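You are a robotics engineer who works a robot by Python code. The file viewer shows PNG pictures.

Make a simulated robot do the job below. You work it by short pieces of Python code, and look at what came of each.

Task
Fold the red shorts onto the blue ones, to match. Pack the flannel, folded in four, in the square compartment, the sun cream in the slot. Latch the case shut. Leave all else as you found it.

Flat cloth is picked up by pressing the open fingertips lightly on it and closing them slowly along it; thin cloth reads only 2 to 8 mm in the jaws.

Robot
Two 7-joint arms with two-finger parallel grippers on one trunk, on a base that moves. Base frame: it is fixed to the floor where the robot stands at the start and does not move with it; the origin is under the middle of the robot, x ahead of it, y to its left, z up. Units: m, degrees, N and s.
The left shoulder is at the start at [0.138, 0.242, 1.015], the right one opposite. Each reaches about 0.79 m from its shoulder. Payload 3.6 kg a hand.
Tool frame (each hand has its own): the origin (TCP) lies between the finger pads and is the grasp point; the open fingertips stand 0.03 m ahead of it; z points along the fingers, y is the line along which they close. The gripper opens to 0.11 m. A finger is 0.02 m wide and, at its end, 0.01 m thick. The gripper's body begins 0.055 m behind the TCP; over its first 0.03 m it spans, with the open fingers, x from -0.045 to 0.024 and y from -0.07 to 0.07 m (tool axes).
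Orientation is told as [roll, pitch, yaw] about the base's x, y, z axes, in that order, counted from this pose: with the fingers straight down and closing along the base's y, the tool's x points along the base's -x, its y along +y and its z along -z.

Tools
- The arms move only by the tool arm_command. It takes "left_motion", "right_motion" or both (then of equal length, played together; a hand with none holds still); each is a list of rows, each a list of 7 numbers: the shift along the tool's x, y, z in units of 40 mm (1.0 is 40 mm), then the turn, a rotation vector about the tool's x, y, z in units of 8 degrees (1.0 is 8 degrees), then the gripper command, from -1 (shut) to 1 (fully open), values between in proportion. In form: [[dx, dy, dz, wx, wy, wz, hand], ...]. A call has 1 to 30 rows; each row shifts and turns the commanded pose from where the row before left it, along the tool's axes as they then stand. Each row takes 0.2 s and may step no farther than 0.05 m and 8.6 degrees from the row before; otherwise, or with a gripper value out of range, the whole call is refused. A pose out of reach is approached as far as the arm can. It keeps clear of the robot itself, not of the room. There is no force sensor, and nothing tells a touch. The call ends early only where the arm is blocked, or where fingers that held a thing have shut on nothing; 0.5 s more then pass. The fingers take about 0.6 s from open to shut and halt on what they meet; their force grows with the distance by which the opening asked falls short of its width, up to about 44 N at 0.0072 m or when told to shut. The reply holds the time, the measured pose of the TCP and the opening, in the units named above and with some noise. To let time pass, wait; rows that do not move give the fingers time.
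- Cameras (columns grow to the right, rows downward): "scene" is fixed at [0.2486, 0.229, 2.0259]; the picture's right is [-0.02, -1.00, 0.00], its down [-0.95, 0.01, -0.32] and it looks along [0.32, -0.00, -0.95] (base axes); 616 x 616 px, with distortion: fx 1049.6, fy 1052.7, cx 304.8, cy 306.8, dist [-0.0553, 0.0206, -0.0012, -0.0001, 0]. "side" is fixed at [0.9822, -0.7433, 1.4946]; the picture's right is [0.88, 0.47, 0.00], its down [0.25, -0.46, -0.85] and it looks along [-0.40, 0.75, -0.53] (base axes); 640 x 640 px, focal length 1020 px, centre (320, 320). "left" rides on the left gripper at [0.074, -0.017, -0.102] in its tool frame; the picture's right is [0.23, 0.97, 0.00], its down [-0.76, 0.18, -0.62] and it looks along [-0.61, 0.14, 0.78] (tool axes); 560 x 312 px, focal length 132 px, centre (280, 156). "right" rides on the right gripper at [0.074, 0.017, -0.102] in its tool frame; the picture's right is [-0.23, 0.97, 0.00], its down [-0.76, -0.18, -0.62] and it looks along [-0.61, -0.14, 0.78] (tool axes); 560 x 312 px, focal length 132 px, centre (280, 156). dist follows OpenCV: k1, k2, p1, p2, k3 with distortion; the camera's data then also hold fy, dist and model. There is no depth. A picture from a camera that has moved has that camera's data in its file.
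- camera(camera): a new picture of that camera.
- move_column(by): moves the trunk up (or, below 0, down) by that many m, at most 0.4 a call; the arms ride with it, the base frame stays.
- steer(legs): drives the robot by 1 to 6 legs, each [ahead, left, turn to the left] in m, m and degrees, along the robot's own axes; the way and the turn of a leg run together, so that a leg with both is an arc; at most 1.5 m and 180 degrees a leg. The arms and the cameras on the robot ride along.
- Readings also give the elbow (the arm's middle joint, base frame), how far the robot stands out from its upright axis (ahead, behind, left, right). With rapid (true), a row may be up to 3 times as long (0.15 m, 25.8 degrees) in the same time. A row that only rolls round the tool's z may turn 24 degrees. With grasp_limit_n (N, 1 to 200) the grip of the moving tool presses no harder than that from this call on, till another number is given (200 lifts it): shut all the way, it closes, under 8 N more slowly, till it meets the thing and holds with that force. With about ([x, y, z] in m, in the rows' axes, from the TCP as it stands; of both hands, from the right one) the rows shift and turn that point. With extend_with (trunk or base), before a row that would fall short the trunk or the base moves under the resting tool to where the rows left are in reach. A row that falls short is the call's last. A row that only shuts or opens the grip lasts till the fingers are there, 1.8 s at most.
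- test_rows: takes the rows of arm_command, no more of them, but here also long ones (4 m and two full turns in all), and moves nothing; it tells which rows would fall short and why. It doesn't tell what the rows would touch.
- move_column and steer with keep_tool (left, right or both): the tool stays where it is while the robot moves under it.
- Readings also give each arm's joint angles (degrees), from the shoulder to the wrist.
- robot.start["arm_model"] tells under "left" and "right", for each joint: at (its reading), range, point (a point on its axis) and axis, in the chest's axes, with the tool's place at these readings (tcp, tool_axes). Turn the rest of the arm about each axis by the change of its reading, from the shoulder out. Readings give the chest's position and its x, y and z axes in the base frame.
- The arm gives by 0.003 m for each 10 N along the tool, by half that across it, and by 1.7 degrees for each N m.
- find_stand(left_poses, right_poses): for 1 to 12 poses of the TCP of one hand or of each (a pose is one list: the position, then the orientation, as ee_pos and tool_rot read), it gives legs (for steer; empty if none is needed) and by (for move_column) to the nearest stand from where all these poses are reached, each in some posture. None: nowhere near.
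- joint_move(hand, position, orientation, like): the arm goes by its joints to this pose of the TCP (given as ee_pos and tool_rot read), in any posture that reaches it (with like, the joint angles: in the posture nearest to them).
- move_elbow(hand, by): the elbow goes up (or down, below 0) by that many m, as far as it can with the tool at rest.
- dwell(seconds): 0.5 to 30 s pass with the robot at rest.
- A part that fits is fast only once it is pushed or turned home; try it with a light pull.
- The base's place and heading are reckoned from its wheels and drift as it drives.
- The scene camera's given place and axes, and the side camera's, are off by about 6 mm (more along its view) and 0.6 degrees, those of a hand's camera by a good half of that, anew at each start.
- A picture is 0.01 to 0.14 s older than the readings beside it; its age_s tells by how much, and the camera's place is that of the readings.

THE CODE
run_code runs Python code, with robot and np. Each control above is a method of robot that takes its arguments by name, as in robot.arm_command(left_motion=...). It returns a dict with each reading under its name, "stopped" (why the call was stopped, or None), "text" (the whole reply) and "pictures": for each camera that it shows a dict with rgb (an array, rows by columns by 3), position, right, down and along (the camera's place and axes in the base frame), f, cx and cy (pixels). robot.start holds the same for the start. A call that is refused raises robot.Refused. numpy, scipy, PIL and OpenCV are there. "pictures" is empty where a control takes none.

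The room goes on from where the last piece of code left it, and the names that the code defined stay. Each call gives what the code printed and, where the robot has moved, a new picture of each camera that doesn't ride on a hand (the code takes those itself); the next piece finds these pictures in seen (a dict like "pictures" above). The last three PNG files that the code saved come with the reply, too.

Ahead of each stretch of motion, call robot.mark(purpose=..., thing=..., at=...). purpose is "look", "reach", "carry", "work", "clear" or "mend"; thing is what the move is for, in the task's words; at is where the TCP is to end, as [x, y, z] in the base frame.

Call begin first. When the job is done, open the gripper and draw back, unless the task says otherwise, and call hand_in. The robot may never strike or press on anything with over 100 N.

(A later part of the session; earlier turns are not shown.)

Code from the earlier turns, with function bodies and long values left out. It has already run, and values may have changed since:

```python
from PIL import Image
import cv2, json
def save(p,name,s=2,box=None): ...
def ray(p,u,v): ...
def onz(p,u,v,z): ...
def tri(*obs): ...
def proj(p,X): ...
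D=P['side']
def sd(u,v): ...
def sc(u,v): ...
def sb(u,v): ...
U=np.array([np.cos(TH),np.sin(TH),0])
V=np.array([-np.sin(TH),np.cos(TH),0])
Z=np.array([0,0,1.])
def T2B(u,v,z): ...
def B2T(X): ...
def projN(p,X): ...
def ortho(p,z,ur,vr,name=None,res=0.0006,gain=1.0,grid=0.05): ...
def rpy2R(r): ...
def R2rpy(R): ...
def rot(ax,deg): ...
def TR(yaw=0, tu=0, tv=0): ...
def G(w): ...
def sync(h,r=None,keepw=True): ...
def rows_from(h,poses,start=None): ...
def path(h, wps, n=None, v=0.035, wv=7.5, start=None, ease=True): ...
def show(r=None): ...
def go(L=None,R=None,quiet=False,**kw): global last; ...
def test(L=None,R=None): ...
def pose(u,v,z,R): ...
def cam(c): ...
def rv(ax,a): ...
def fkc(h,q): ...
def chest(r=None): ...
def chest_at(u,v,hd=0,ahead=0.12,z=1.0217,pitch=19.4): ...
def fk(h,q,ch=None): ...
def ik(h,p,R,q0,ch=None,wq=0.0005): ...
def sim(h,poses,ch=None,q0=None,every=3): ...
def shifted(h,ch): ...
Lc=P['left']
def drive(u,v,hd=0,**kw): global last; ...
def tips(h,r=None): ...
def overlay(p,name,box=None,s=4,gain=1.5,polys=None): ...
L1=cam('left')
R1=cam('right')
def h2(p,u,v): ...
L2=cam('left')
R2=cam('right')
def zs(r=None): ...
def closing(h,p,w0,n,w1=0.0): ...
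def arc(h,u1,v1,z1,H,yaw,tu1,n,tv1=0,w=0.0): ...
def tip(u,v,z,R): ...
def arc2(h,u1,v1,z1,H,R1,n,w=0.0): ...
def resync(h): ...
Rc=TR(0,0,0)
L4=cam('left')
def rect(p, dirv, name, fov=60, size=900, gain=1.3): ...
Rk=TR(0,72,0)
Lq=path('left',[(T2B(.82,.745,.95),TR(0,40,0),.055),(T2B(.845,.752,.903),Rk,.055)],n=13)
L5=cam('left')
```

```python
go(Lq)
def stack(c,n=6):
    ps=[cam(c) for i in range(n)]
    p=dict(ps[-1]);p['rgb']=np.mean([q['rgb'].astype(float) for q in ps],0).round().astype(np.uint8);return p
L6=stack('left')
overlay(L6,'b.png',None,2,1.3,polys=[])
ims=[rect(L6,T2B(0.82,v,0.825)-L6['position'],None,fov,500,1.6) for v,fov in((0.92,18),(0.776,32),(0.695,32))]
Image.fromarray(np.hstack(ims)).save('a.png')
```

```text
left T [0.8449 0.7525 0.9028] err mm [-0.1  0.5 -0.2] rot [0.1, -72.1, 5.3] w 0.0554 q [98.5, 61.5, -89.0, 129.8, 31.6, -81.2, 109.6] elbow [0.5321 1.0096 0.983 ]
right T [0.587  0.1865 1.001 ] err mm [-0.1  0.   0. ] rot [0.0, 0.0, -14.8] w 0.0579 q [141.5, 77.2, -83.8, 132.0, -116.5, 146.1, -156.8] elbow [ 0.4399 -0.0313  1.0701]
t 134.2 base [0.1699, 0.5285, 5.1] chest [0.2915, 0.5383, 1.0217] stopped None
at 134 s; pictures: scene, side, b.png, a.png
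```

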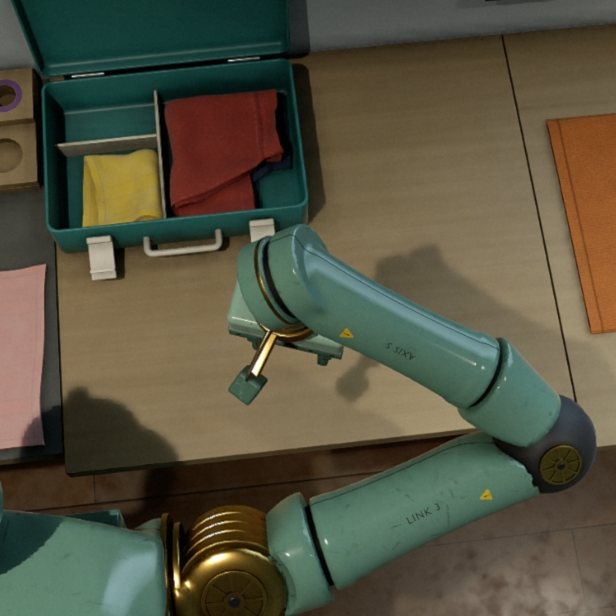

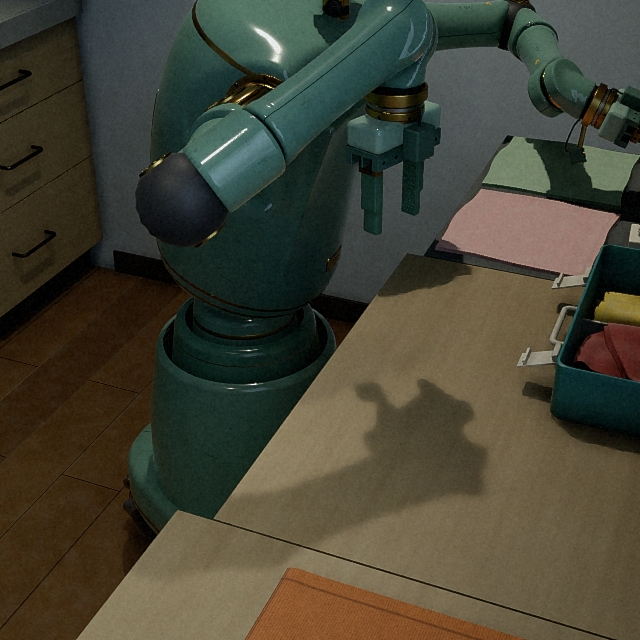

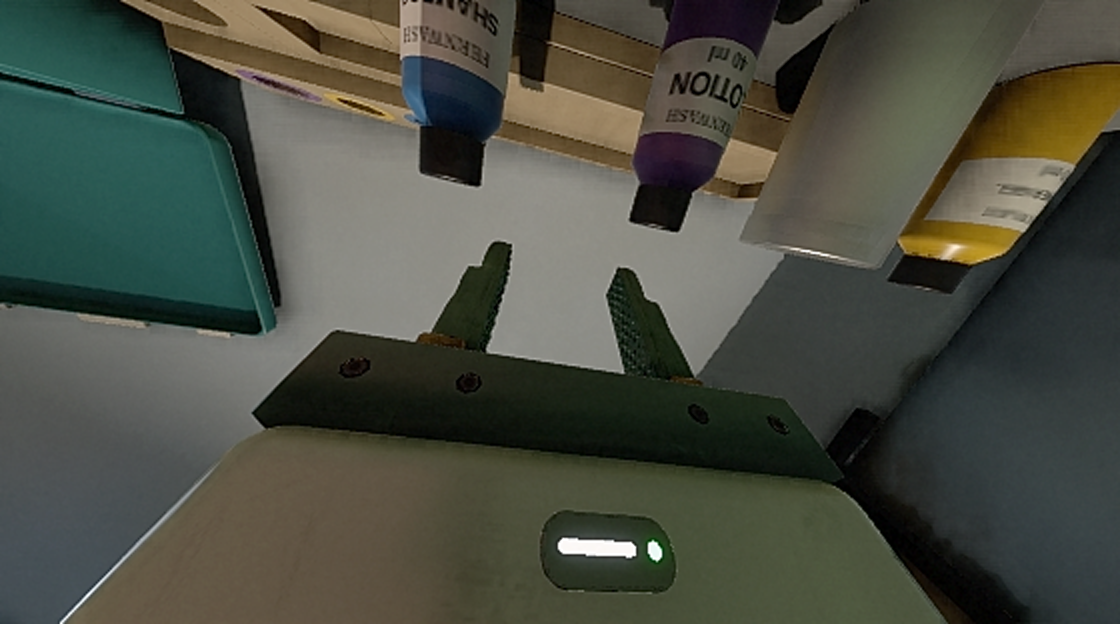

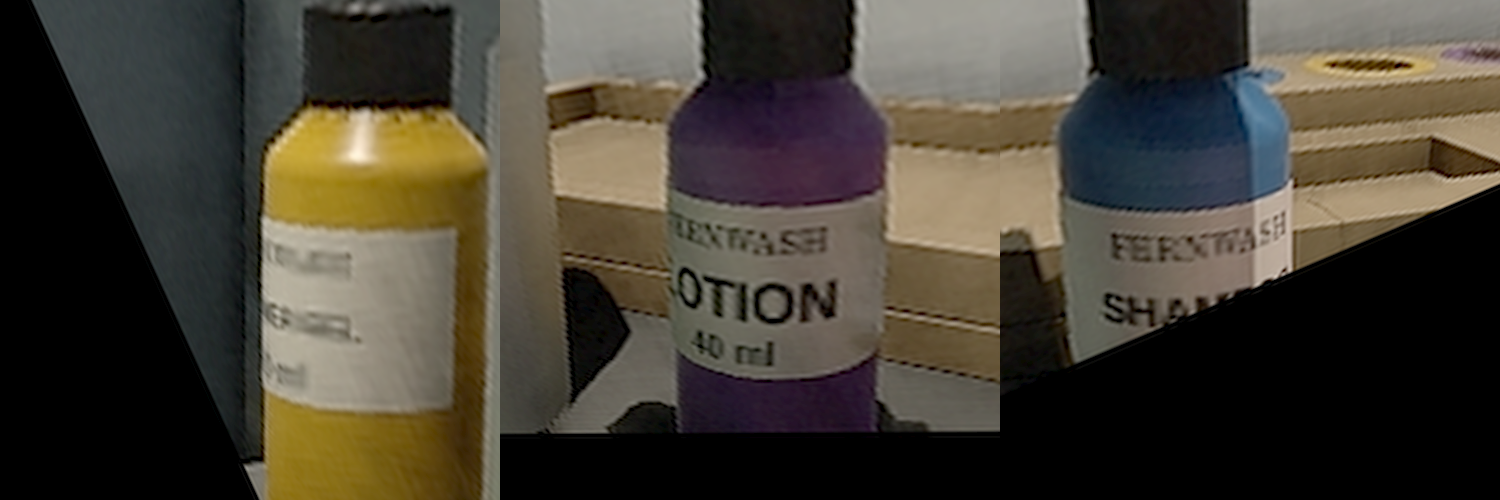

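```python
R5=stack('right',3)
overlay(R5,'b.png',None,2,1.5,polys=[])
def pano(ps,name,az=(-180,180),el=(-60,45),res=0.22,gain=1.5):
    A,E=np.meshgrid(np.radians(np.arange(az[1],az[0],-res)),np.radians(np.arange(el[1],el[0],-res)))
    d=(np.cos(E)*np.cos(A))[...,None]*U+(np.cos(E)*np.sin(A))[...,None]*V+np.sin(E)[...,None]*Z
    out=[]
    for p in ps:
        u,v=projN(p,p['position']+d)
        im=cv2.remap(p['rgb'],np.clip(u,-9,999).astype(np.float32),np.clip(v,-9,999).astype(np.float32),cv2.INTER_CUBIC)
        out.append(np.clip(255*(im/255.)**(1/gain),0,255).astype(np.uint8))
    Image.fromarray(np.vstack(out)).save(name)
a=rect(R1,ray(R1,110,170)[1],None,45,700);b=rect(L2,ray(L2,400,165)[1],None,70,700)
Image.fromarray(np.hstack([a,b])).save('a.png')
a=rect(L5,ray(L5,145,155)[1],None,40,700,1.8);b=rect(L1,ray(L1,450,80)[1],None,25,700,1.5)
Image.fromarray(np.hstack([a,b])).save('c.png')
```

```text
at 134 s; pictures: b.png, a.png, c.png
```

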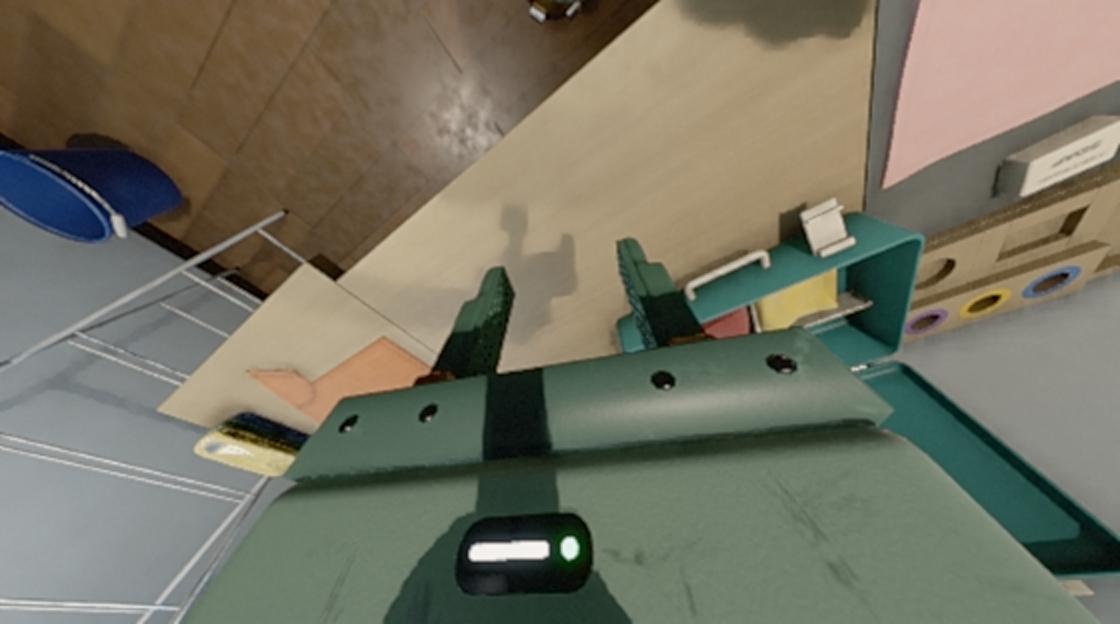

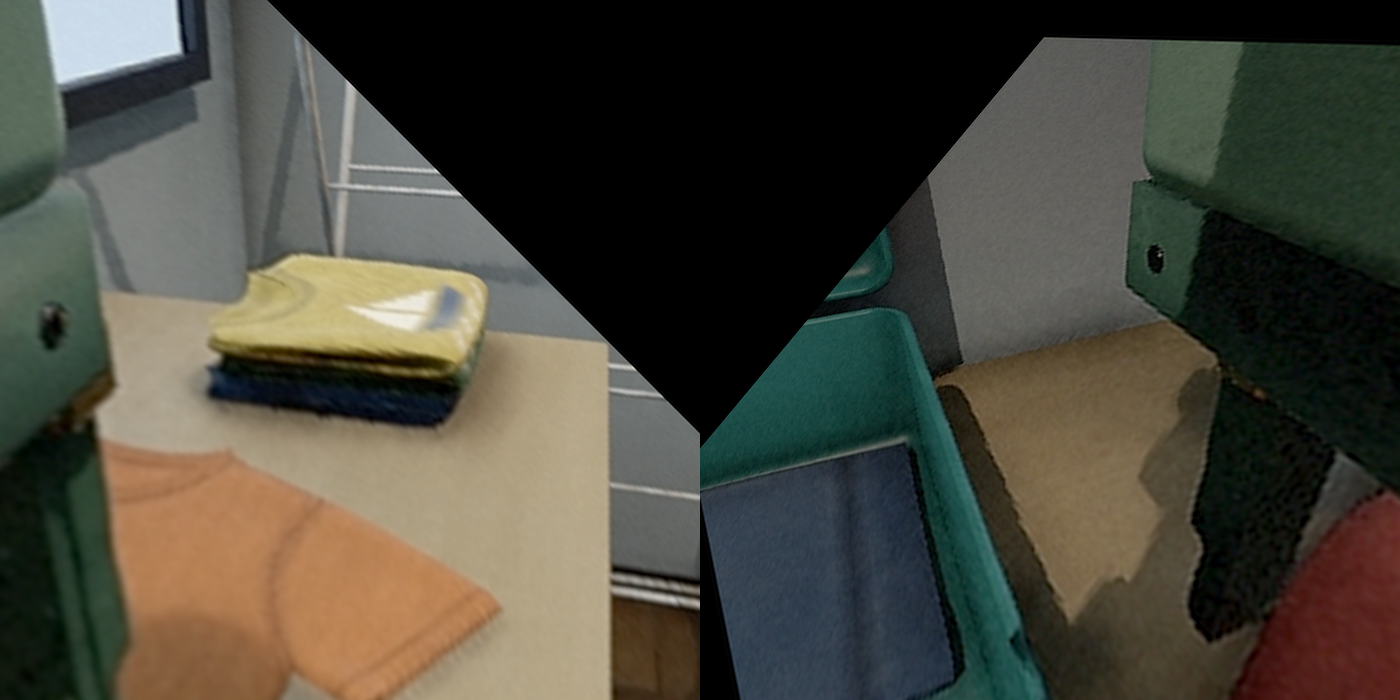

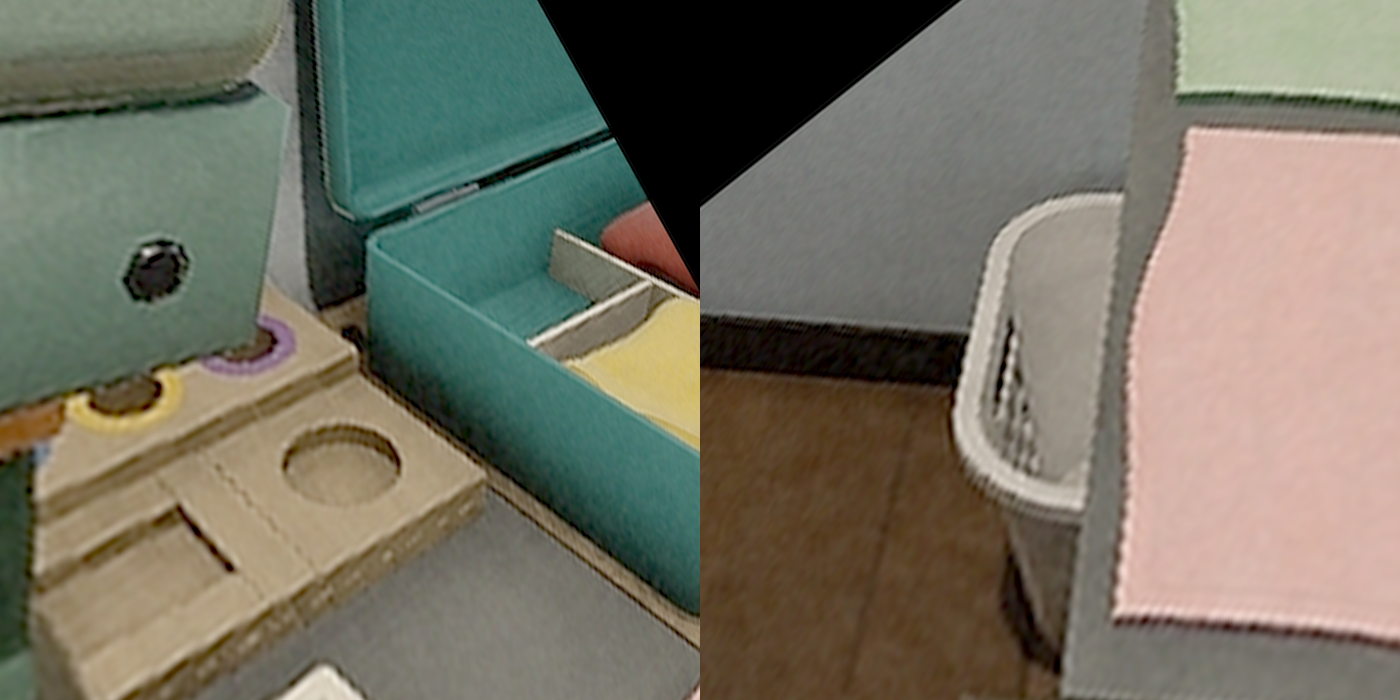

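```python
def onu(p,a,b,u):
    o,d=ray(p,a,b);s=(u-o@U)/(d@U);return B2T(o+s*d)
print(onu(L5,456,248,1.06),onu(L4,461,247,1.06),onu(L4,510,238,1.06),onu(L6,433,205,1.06))
print(B2T(tri((L5,457,248),(L4,512,238))[0]),B2T(tri((L5,457,248),(L4,463,247))[0]))
for uv in [(114,272),(350,322),(95,268),(100,243),(0,340)]: print(uv,B2T(onz(D,*uv,0)))
Rk=TR(25,66,0)
Lq=path('left',[(T2B(.80,.77,1.0),TR(5,70,0),.055),(T2B(.70,.80,1.40),Rk,.055)],v=0.04)
sim('left',Lq);t=test(Lq)
```

```text
[1.06   1.3628 1.078 ] [1.06   1.0618 1.0778] [1.06   1.3648 1.0806] [1.06   1.3534 1.0606]
[1.0495 1.3475 1.08  ] [4.5538 7.8766 1.0732]
(114, 272) [-0.7031  1.4195  0.    ]
(350, 322) [0.0586 1.4254 0.    ]
(95, 268) [-0.7701  1.4189  0.    ]
(100, 243) [-0.8473  1.5655  0.    ]
(0, 340) [-0.7823  0.9761  0.    ]
0 [0.8369 0.7554 0.9187] [100.  63. -88. 132.  36. -83. 109.] err 0.0 0.0 elb [0.53 1.01 0.99]
3 [0.7946 0.7718 1.0154] [114.  69. -79. 139.  63. -90. 107.] err 0.0 0.0 elb [0.5  1.03 1.03]
6 [0.7615 0.7828 1.1156] [ 130.   69.  -71.  135.   90. -100.  107.] err 0.0 0.0 elb [0.49 1.03 1.07]
9 [0.7326 0.792  1.2183] [ 145.   63.  -68.  122.  111. -112.  109.] err 0.0 0.0 elb [0.49 1.02 1.12]
12 [0.7103 0.7981 1.324 ] [ 159.   53.  -69.  102.  124. -123.  110.] err 0.0 0.0 elb [0.49 0.98 1.18]
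15 [0.7 0.8 1.4] [ 167.   43.  -70.   81.  128. -130.  108.] err 0.0 0.0 elb [0.48 0.94 1.23]
every row is in reach
at 134 s; pictures: scene, side
```

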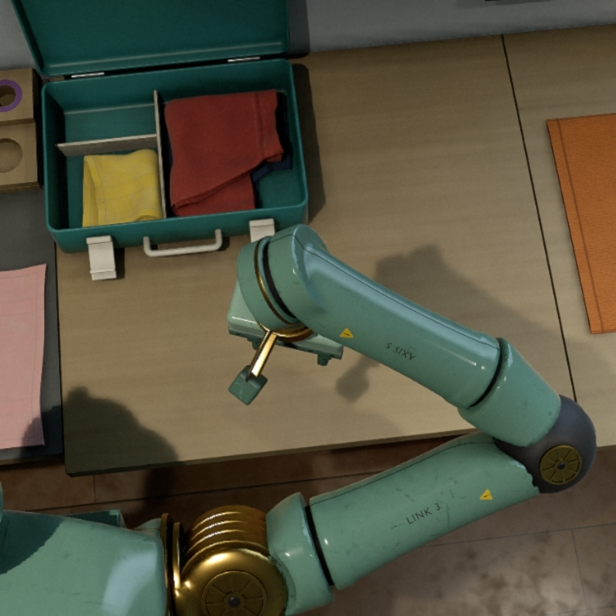

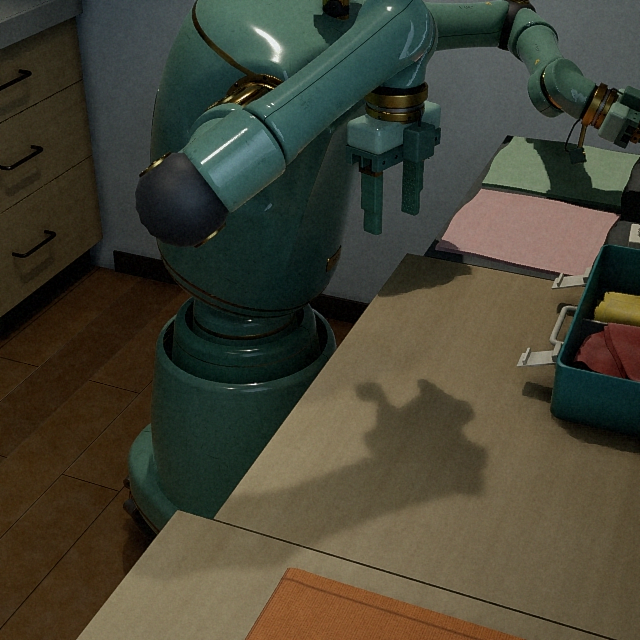

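```python
robot.mark(purpose='look',thing='sun cream',at=[float(x) for x in T2B(0.70,0.80,1.35)])
Rk=TR(0,0,0);Rk=rot(Z,38)@TR(0,58,0)
Lq=path('left',[(T2B(.80,.765,1.0),rot(Z,8)@TR(0,69,0),.055),(T2B(.70,.80,1.35),Rk,.055)],v=0.04)
t=test(Lq)
if 'every row' in t['text']:
    go(Lq)
    L7=stack('left',4)
    overlay(L7,'b.png',None,2,1.3,polys=[])
    rect(L7,T2B(0.95,1.2,1.28)-L7['position'],'a.png',70)
```

```text
left hand would fall short: row 12, 13, 14 (row 12: joint 1, 6 at its end (1 is at the shoulder); short by 0.003 m and 0.0 degrees; another posture of the arm reaches the last pose; with extend_with the robot looks for a place from which the rows are in reach)
at 134 s; pictures: scene, side
```

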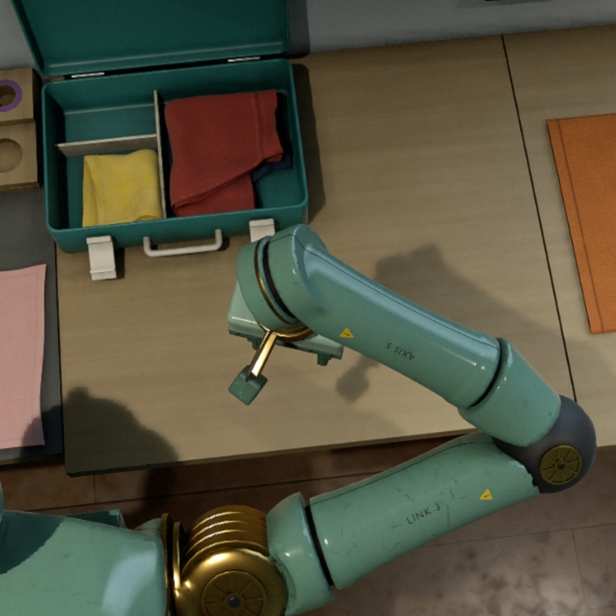

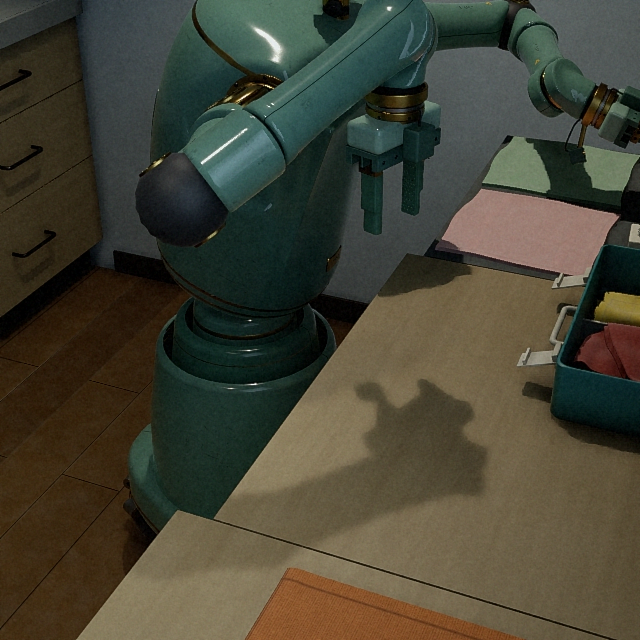

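```python
Rk=rot(Z,20)@TR(0,66,0)
Lq=path('left',[(T2B(.81,.765,1.0),rot(Z,5)@TR(0,70,0),.055),(T2B(.75,.83,1.33),Rk,.055)],v=0.04)
t=test(Lq)
if 'every row' in t['text']:
    go(Lq)
    L7=stack('left',4)
    overlay(L7,'b.png',None,2,1.3,polys=[])
    rect(L7,T2B(0.95,1.2,1.28)-L7['position'],'a.png',70)
```

```text
every row is in reach
left T [0.7497 0.8297 1.3297] err mm [-0.3 -0.3 -0.3] rot [0.2, -65.7, 25.3] w 0.0554 q [158.4, 46.0, -73.8, 93.4, 119.1, -138.6, 103.9] elbow [0.5099 0.9546 1.198 ]
right T [0.5869 0.1865 1.0011] err mm [-0.2  0.   0.1] rot [0.0, 0.0, -14.8] w 0.0579 q [141.8, 77.2, -83.7, 132.0, -116.5, 146.4, -157.0] elbow [ 0.4402 -0.0313  1.0689]
t 137.5 base [0.1699, 0.5285, 5.1] chest [0.2918, 0.5383, 1.0208] stopped None
at 137 s; pictures: scene, side, b.png, a.png
```

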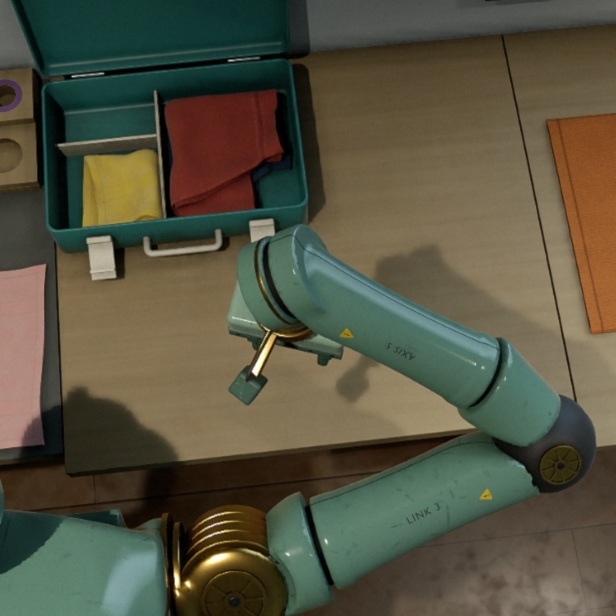

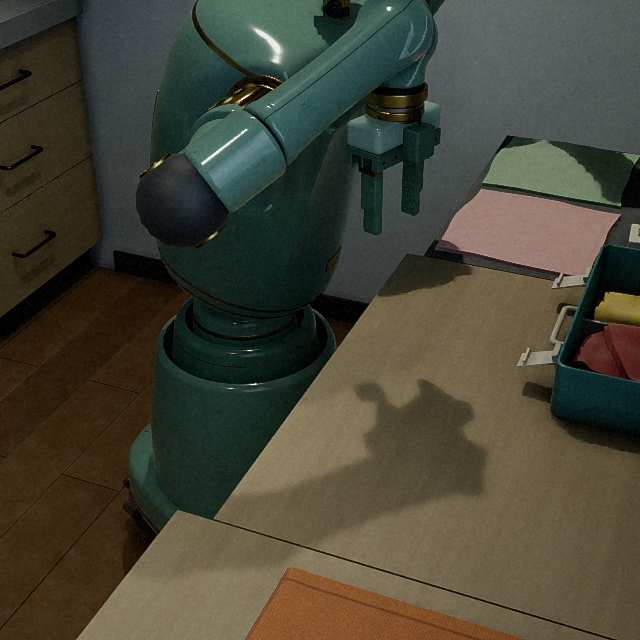

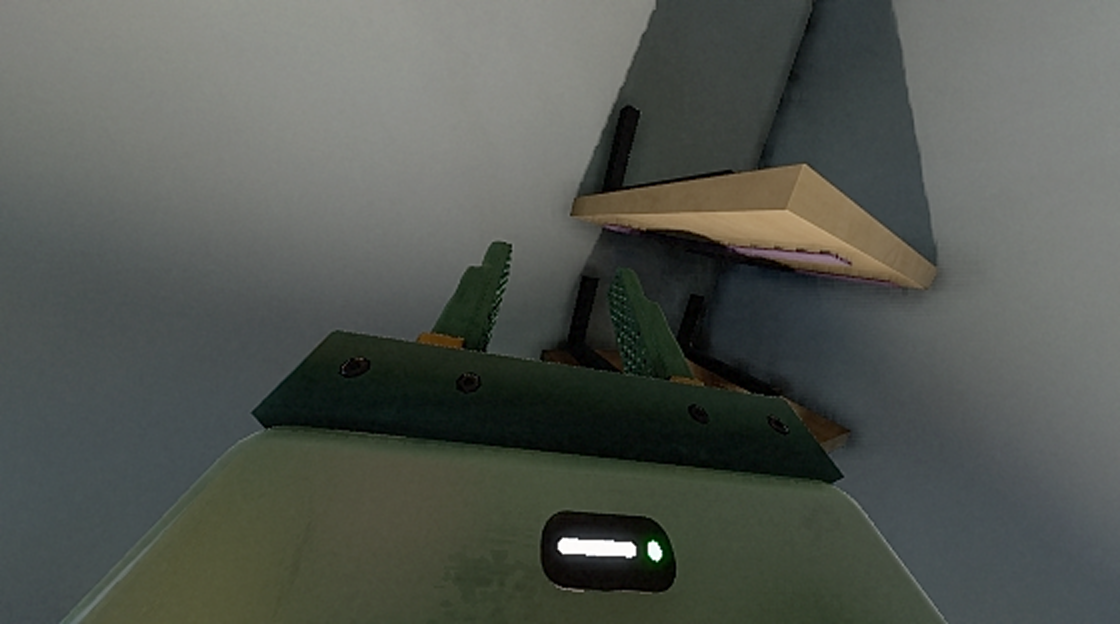

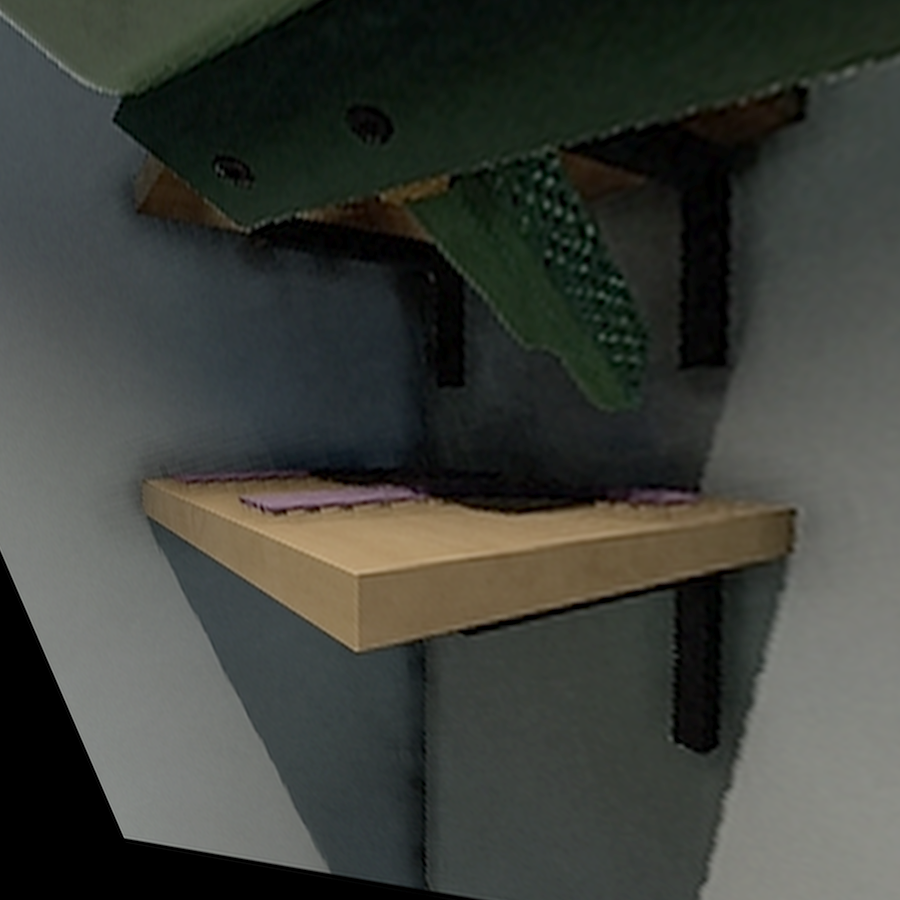

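```python
b1=onu(L7,573/2,214/2,1.06);print('back right top',b1)
zt=b1[2]
print('front right',B2T(onz(L7,790/2,209/2,zt)),'front left',B2T(onz(L7,928/2,289/2,zt)))
print('upper back right',onu(L7,543/2,352/2,1.06))
print('lilac',[np.round(B2T(onz(L7,a/2,b/2,zt+0.004)),3) for a,b in((851,263),(832,252),(735,247),(603,228),(632,233),(895,286))])
print('cam',B2T(L7['position']))
save(L7,'a.png',6,(270,70,480,160))
```

```text
back right top [1.06   0.9802 1.2447]
front right [0.7516 0.99   1.2447] front left [0.7652 1.4808 1.2447]
upper back right [1.06   0.978  1.4983]
lilac [array([0.782, 1.219, 1.249]), array([0.776, 1.144, 1.249]), array([0.895, 1.171, 1.249]), array([1.099, 1.071, 1.249]), array([1.054, 1.107, 1.249]), array([0.795, 1.463, 1.249])]
cam [0.6405 0.7702 1.3033]
at 137 s; pictures: a.png
```

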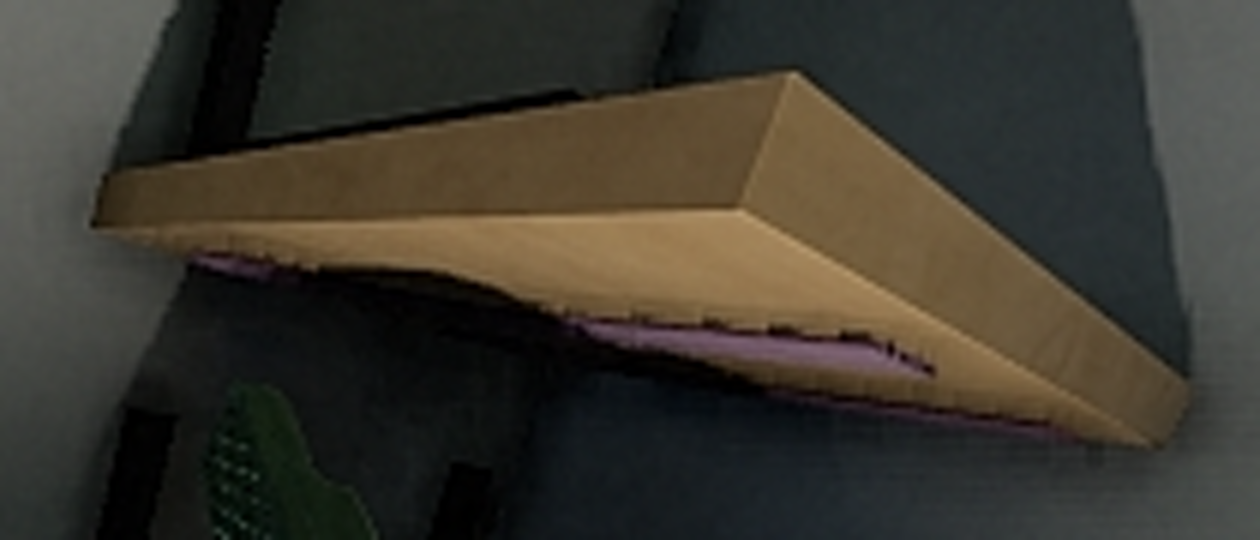

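```python
robot.mark(purpose='look',thing='sun cream',at=[float(x) for x in T2B(0.75,0.83,1.61)])
last=robot.move_column(by=0.28);sync('left');sync('right');show();print(last['chest axes'],last['trunk travel left (down, up)'])
L8=stack('left',4);R8=stack('right',3)
overlay(L8,'b.png',None,2,1.5,polys=[])
rect(L8,T2B(0.92,1.2,1.52)-L8['position'],'a.png',70,900,1.7)
overlay(R8,'c.png',None,2,1.5,polys=[])
```

```text
left T [0.7504 0.8298 1.6094] err mm [0. 0. 0.] rot [0.0, -65.7, 25.4] w 0.0554 q [134.7, 38.6, -74.4, 77.6, 99.0, -120.6, 86.3] elbow [0.4573 0.9226 1.4779]
right T [0.5873 0.1863 1.2805] err mm [0. 0. 0.] rot [-0.2, 0.0, -15.0] w 0.0579 q [122.9, 66.4, -91.5, 114.7, -120.8, 138.0, -160.6] elbow [ 0.397  -0.008   1.3731]
t 141.5 base [0.1699, 0.5285, 5.1] chest [0.1958, 0.529, 1.3011] stopped None
[[0.9934, 0.0946, -0.0651], [-0.0948, 0.9955, 0.0001], [0.0649, 0.0061, 0.9979]] [-0.415, 0.348]
at 142 s; pictures: scene, side, b.png, a.png, c.png
```

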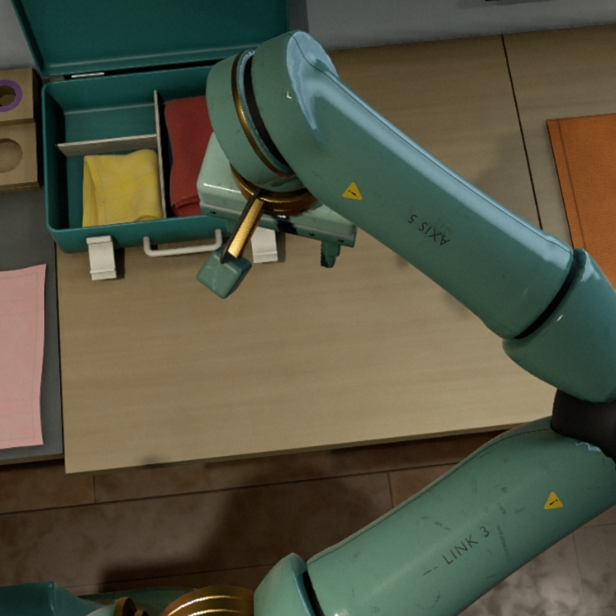

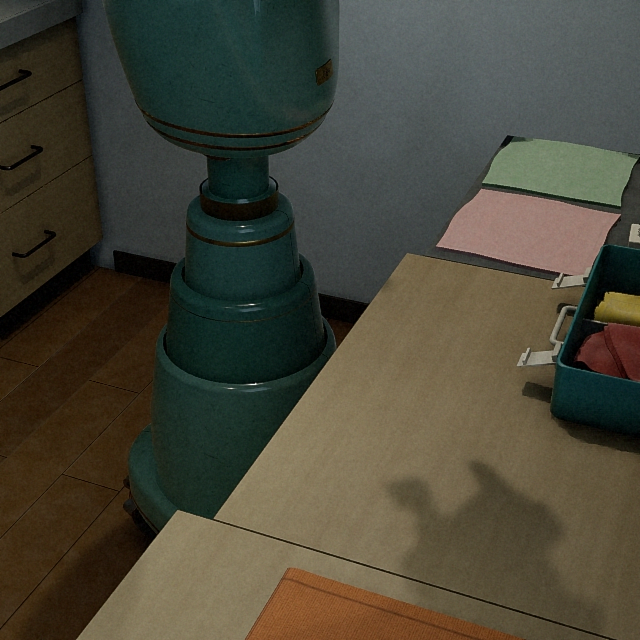

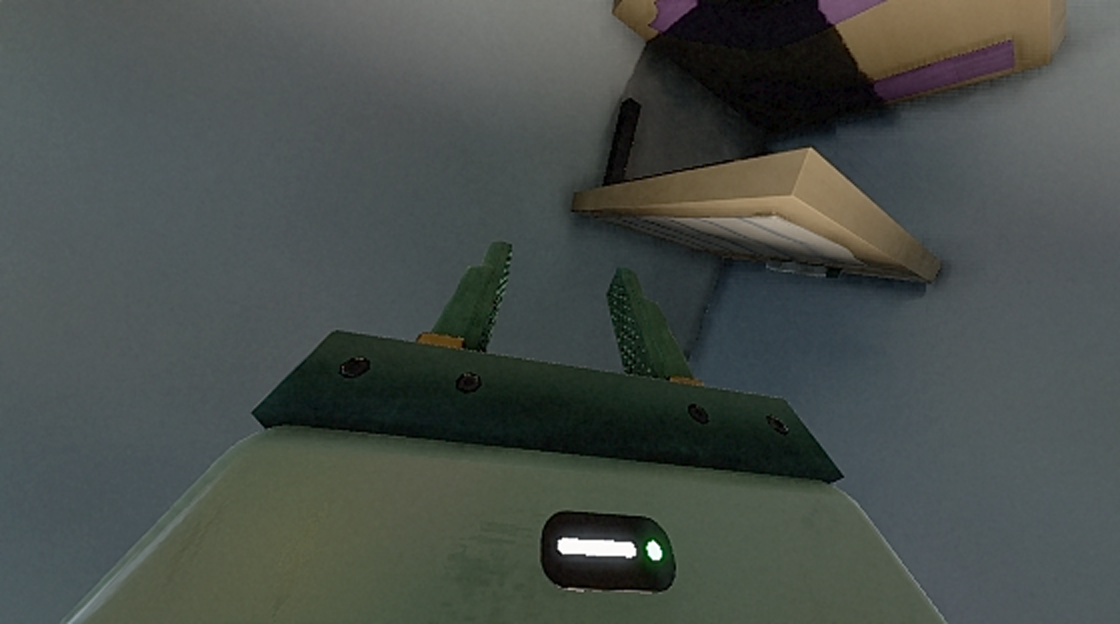

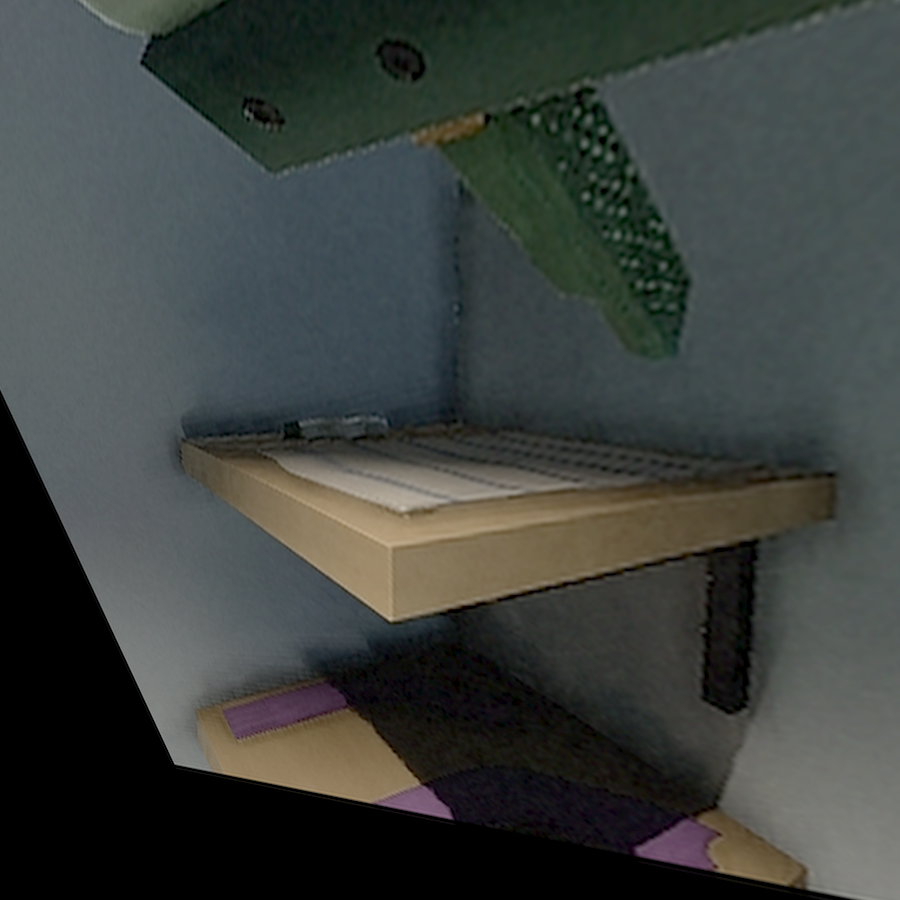

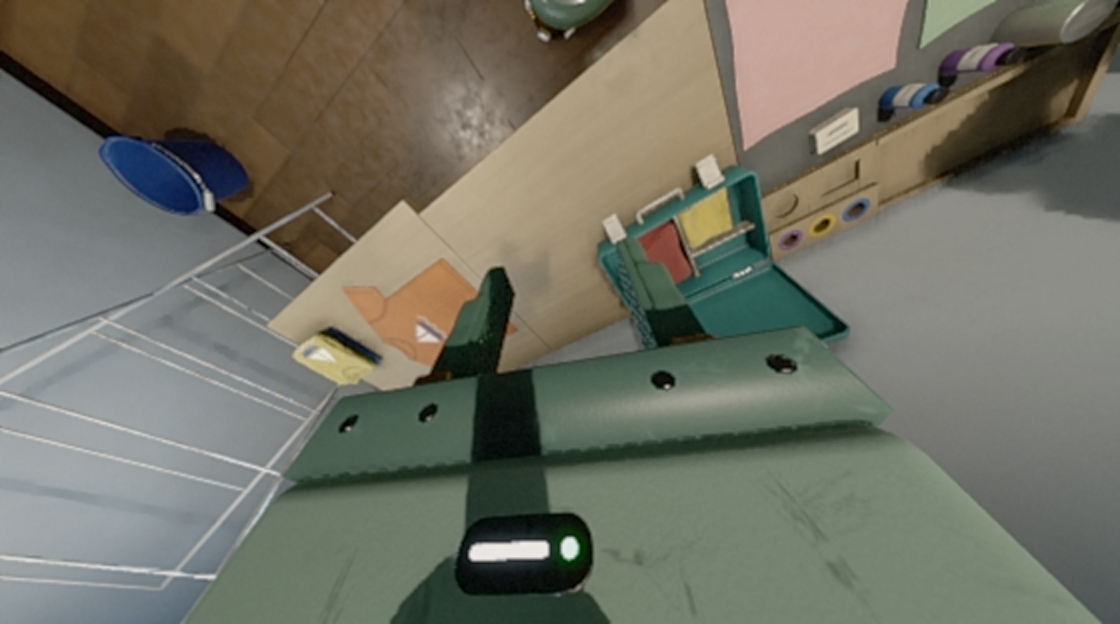

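```python
L8=stack('left',10)
zt=onu(L8,572/2,210/2,1.06)[2];print(zt)
print([np.round(B2T(onz(L8,a/2,b/2,zt)),3) for a,b in((768,263),(840,270),(792,196),(930,281))])
rect(L8,ray(L8,402,135)[1],'a.png',14,900,2.2)
rect(L8,ray(L8,420,30)[1],'b.png',60,900,2.2)
```

```text
1.5186830961505202
[array([0.984, 1.442, 1.519]), array([0.852, 1.404, 1.519]), array([0.749, 0.98 , 1.519]), array([0.756, 1.404, 1.519])]
at 142 s; pictures: a.png, b.png
```

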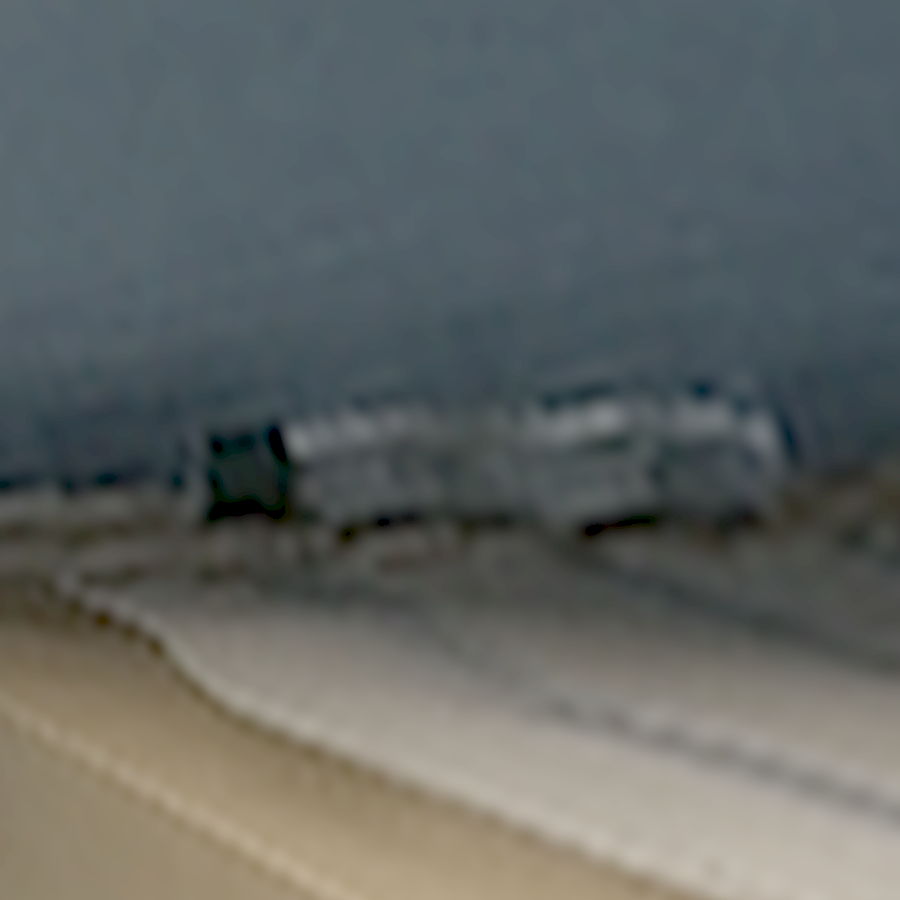

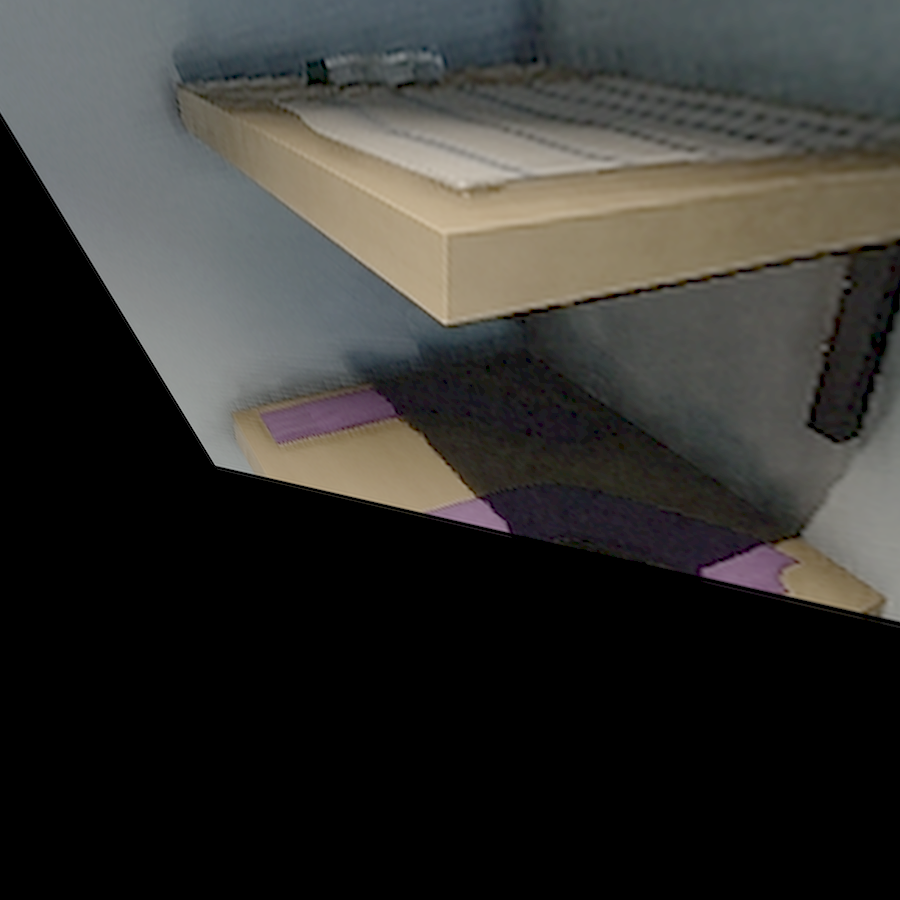

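```python
for k,o in {'rim near right':(h2(Lc,866,161),h2(L1,893,127)),'rim near left':(h2(Lc,942,178),h2(L1,966,158))}.items():
    X,e=tri(*o);print(k,B2T(X),np.round(e,4))
for z in(0,0.3,0.35,0.4,0.45):
    print(z,[np.round(B2T(onz(Lc,a/2,b/2,z)),2) for a,b in((866,161),(942,178),(790,168),(785,265),(865,272))],[np.round(B2T(onz(L1,a/2,b/2,z)),2) for a,b in((893,127),(966,158))])
ortho(Lc,0.0,(-0.1,1.1),(0.5,1.8),'a.png',res=0.0015,gain=1.6,grid=0.1)
ortho(Rc,0.0,(-0.4,1.1),(-0.5,1.8),'b.png',res=0.002,gain=1.6,grid=0.1)
print(last['stands out'])
for yaw,tu in((0,45),(30,45),(0,20),(30,20),(0,0)):
    r=robot.find_stand(left_poses=[pose(0.90,1.36,1.55,rot(Z,yaw)@TR(0,tu,0))]);print(yaw,tu,r['text'])
```

```text
rim near right [0.4019 1.1014 0.2559] [0.0031 0.0031]
rim near left [0.4127 1.3714 0.2543] [0.0012 0.0012]
0 [array([0.41, 1.37, 0.  ]), array([0.42, 1.71, 0.  ]), array([0.46, 1.11, 0.  ]), array([0.84, 1.36, 0.  ]), array([0.83, 1.77, 0.  ])] [array([0.36, 1.36, 0.  ]), array([0.37, 1.72, 0.  ])]
0.3 [array([0.4 , 1.06, 0.3 ]), array([0.41, 1.31, 0.3 ]), array([0.44, 0.87, 0.3 ]), array([0.72, 1.05, 0.3 ]), array([0.71, 1.35, 0.3 ])] [array([0.41, 1.05, 0.3 ]), array([0.42, 1.31, 0.3 ])]
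0.35 [array([0.4 , 1.01, 0.35]), array([0.41, 1.24, 0.35]), array([0.44, 0.83, 0.35]), array([0.7 , 1.  , 0.35]), array([0.69, 1.28, 0.35])] [array([0.42, 1.  , 0.35]), array([0.43, 1.25, 0.35])]
0.4 [array([0.4 , 0.96, 0.4 ]), array([0.41, 1.18, 0.4 ]), array([0.44, 0.79, 0.4 ]), array([0.68, 0.95, 0.4 ]), array([0.67, 1.21, 0.4 ])] [array([0.43, 0.95, 0.4 ]), array([0.44, 1.18, 0.4 ])]
0.45 [array([0.4 , 0.91, 0.45]), array([0.41, 1.11, 0.45]), array([0.43, 0.75, 0.45]), array([0.66, 0.9 , 0.45]), array([0.65, 1.14, 0.45])] [array([0.44, 0.9 , 0.45]), array([0.45, 1.11, 0.45])]
Traceback (most recent call last):
  File "code58", line 7, in <module>
    ortho(Rc,0.0,(-0.4,1.1),(-0.5,1.8),'b.png',res=0.002,gain=1.6,grid=0.1)
    ~~~~~^^^^^^^^^^^^^^^^^^^^^^^^^^^^^^^^^^^^^^^^^^^^^^^^^^^^^^^^^^^^^^^^^^
  File "code4", line 18, in ortho
    a,b=projN(p,X)
        ~~~~~^^^^^
  File "code4", line 7, in projN
    X=X-p['position']
        ~^^^^^^^^^^^^
IndexError: only integers, slices (`:`), ellipsis (`...`), numpy.newaxis (`None`) and integer or boolean arrays are valid indices
at 142 s; pictures: a.png
```

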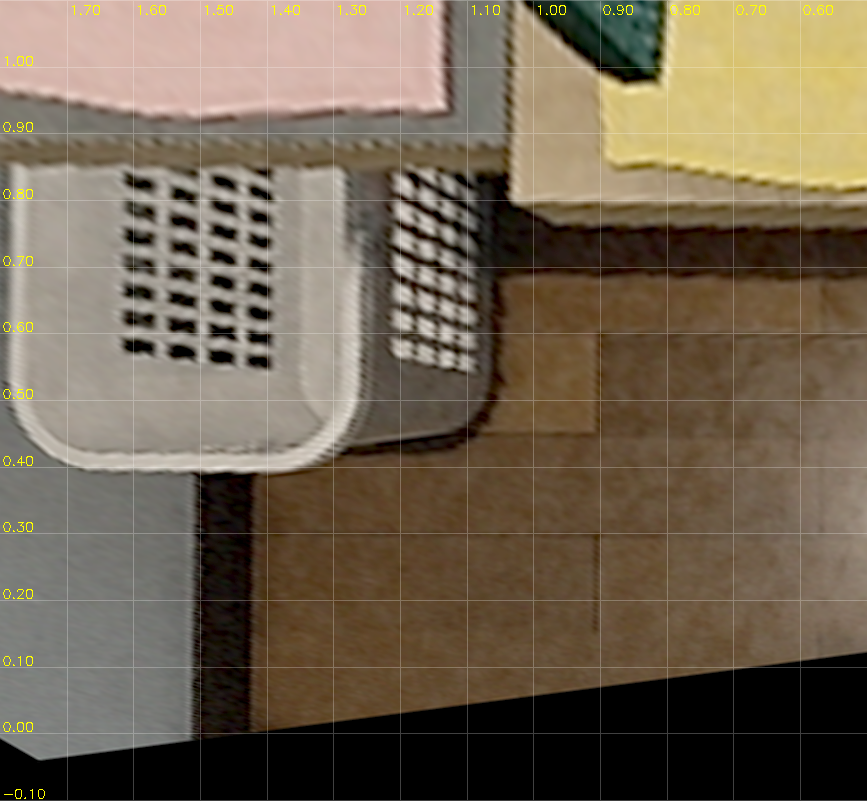

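```python
robot.mark(purpose='look',thing='sun cream',at=[float(x) for x in T2B(0.785,1.08,1.73)])
last=robot.move_column(by=0.12);sync('left');sync('right')
drive(0.24,0.76)
print(last['stands out'])
L9=stack('left',6)
overlay(L9,'b.png',None,2,1.6,polys=[])
rect(L9,T2B(0.90,1.36,1.53)-L9['position'],'a.png',30,900,2.0)
```

```text
left T [0.7672 1.0915 1.7297] err mm [0. 0. 0.] rot [-0.7, -66.2, 26.3] w 0.0554 q [124.4, 35.1, -62.7, 74.6, 91.9, -124.5, 83.9] elbow [0.4841 1.166  1.581 ]
right T [0.6081 0.446  1.4019] err mm [0. 0. 0.] rot [-0.1, 0.0, -14.6] w 0.0579 q [122.9, 64.4, -96.2, 111.2, -118.6, 134.4, -160.5] elbow [0.4084 0.255  1.5028]
t 146.1 base [0.1648, 0.7839, 5.6] chest [0.1736, 0.786, 1.421] stopped None
[0.57, 0.31, 0.48, 0.58]
at 146 s; pictures: scene, side, b.png, a.png
```

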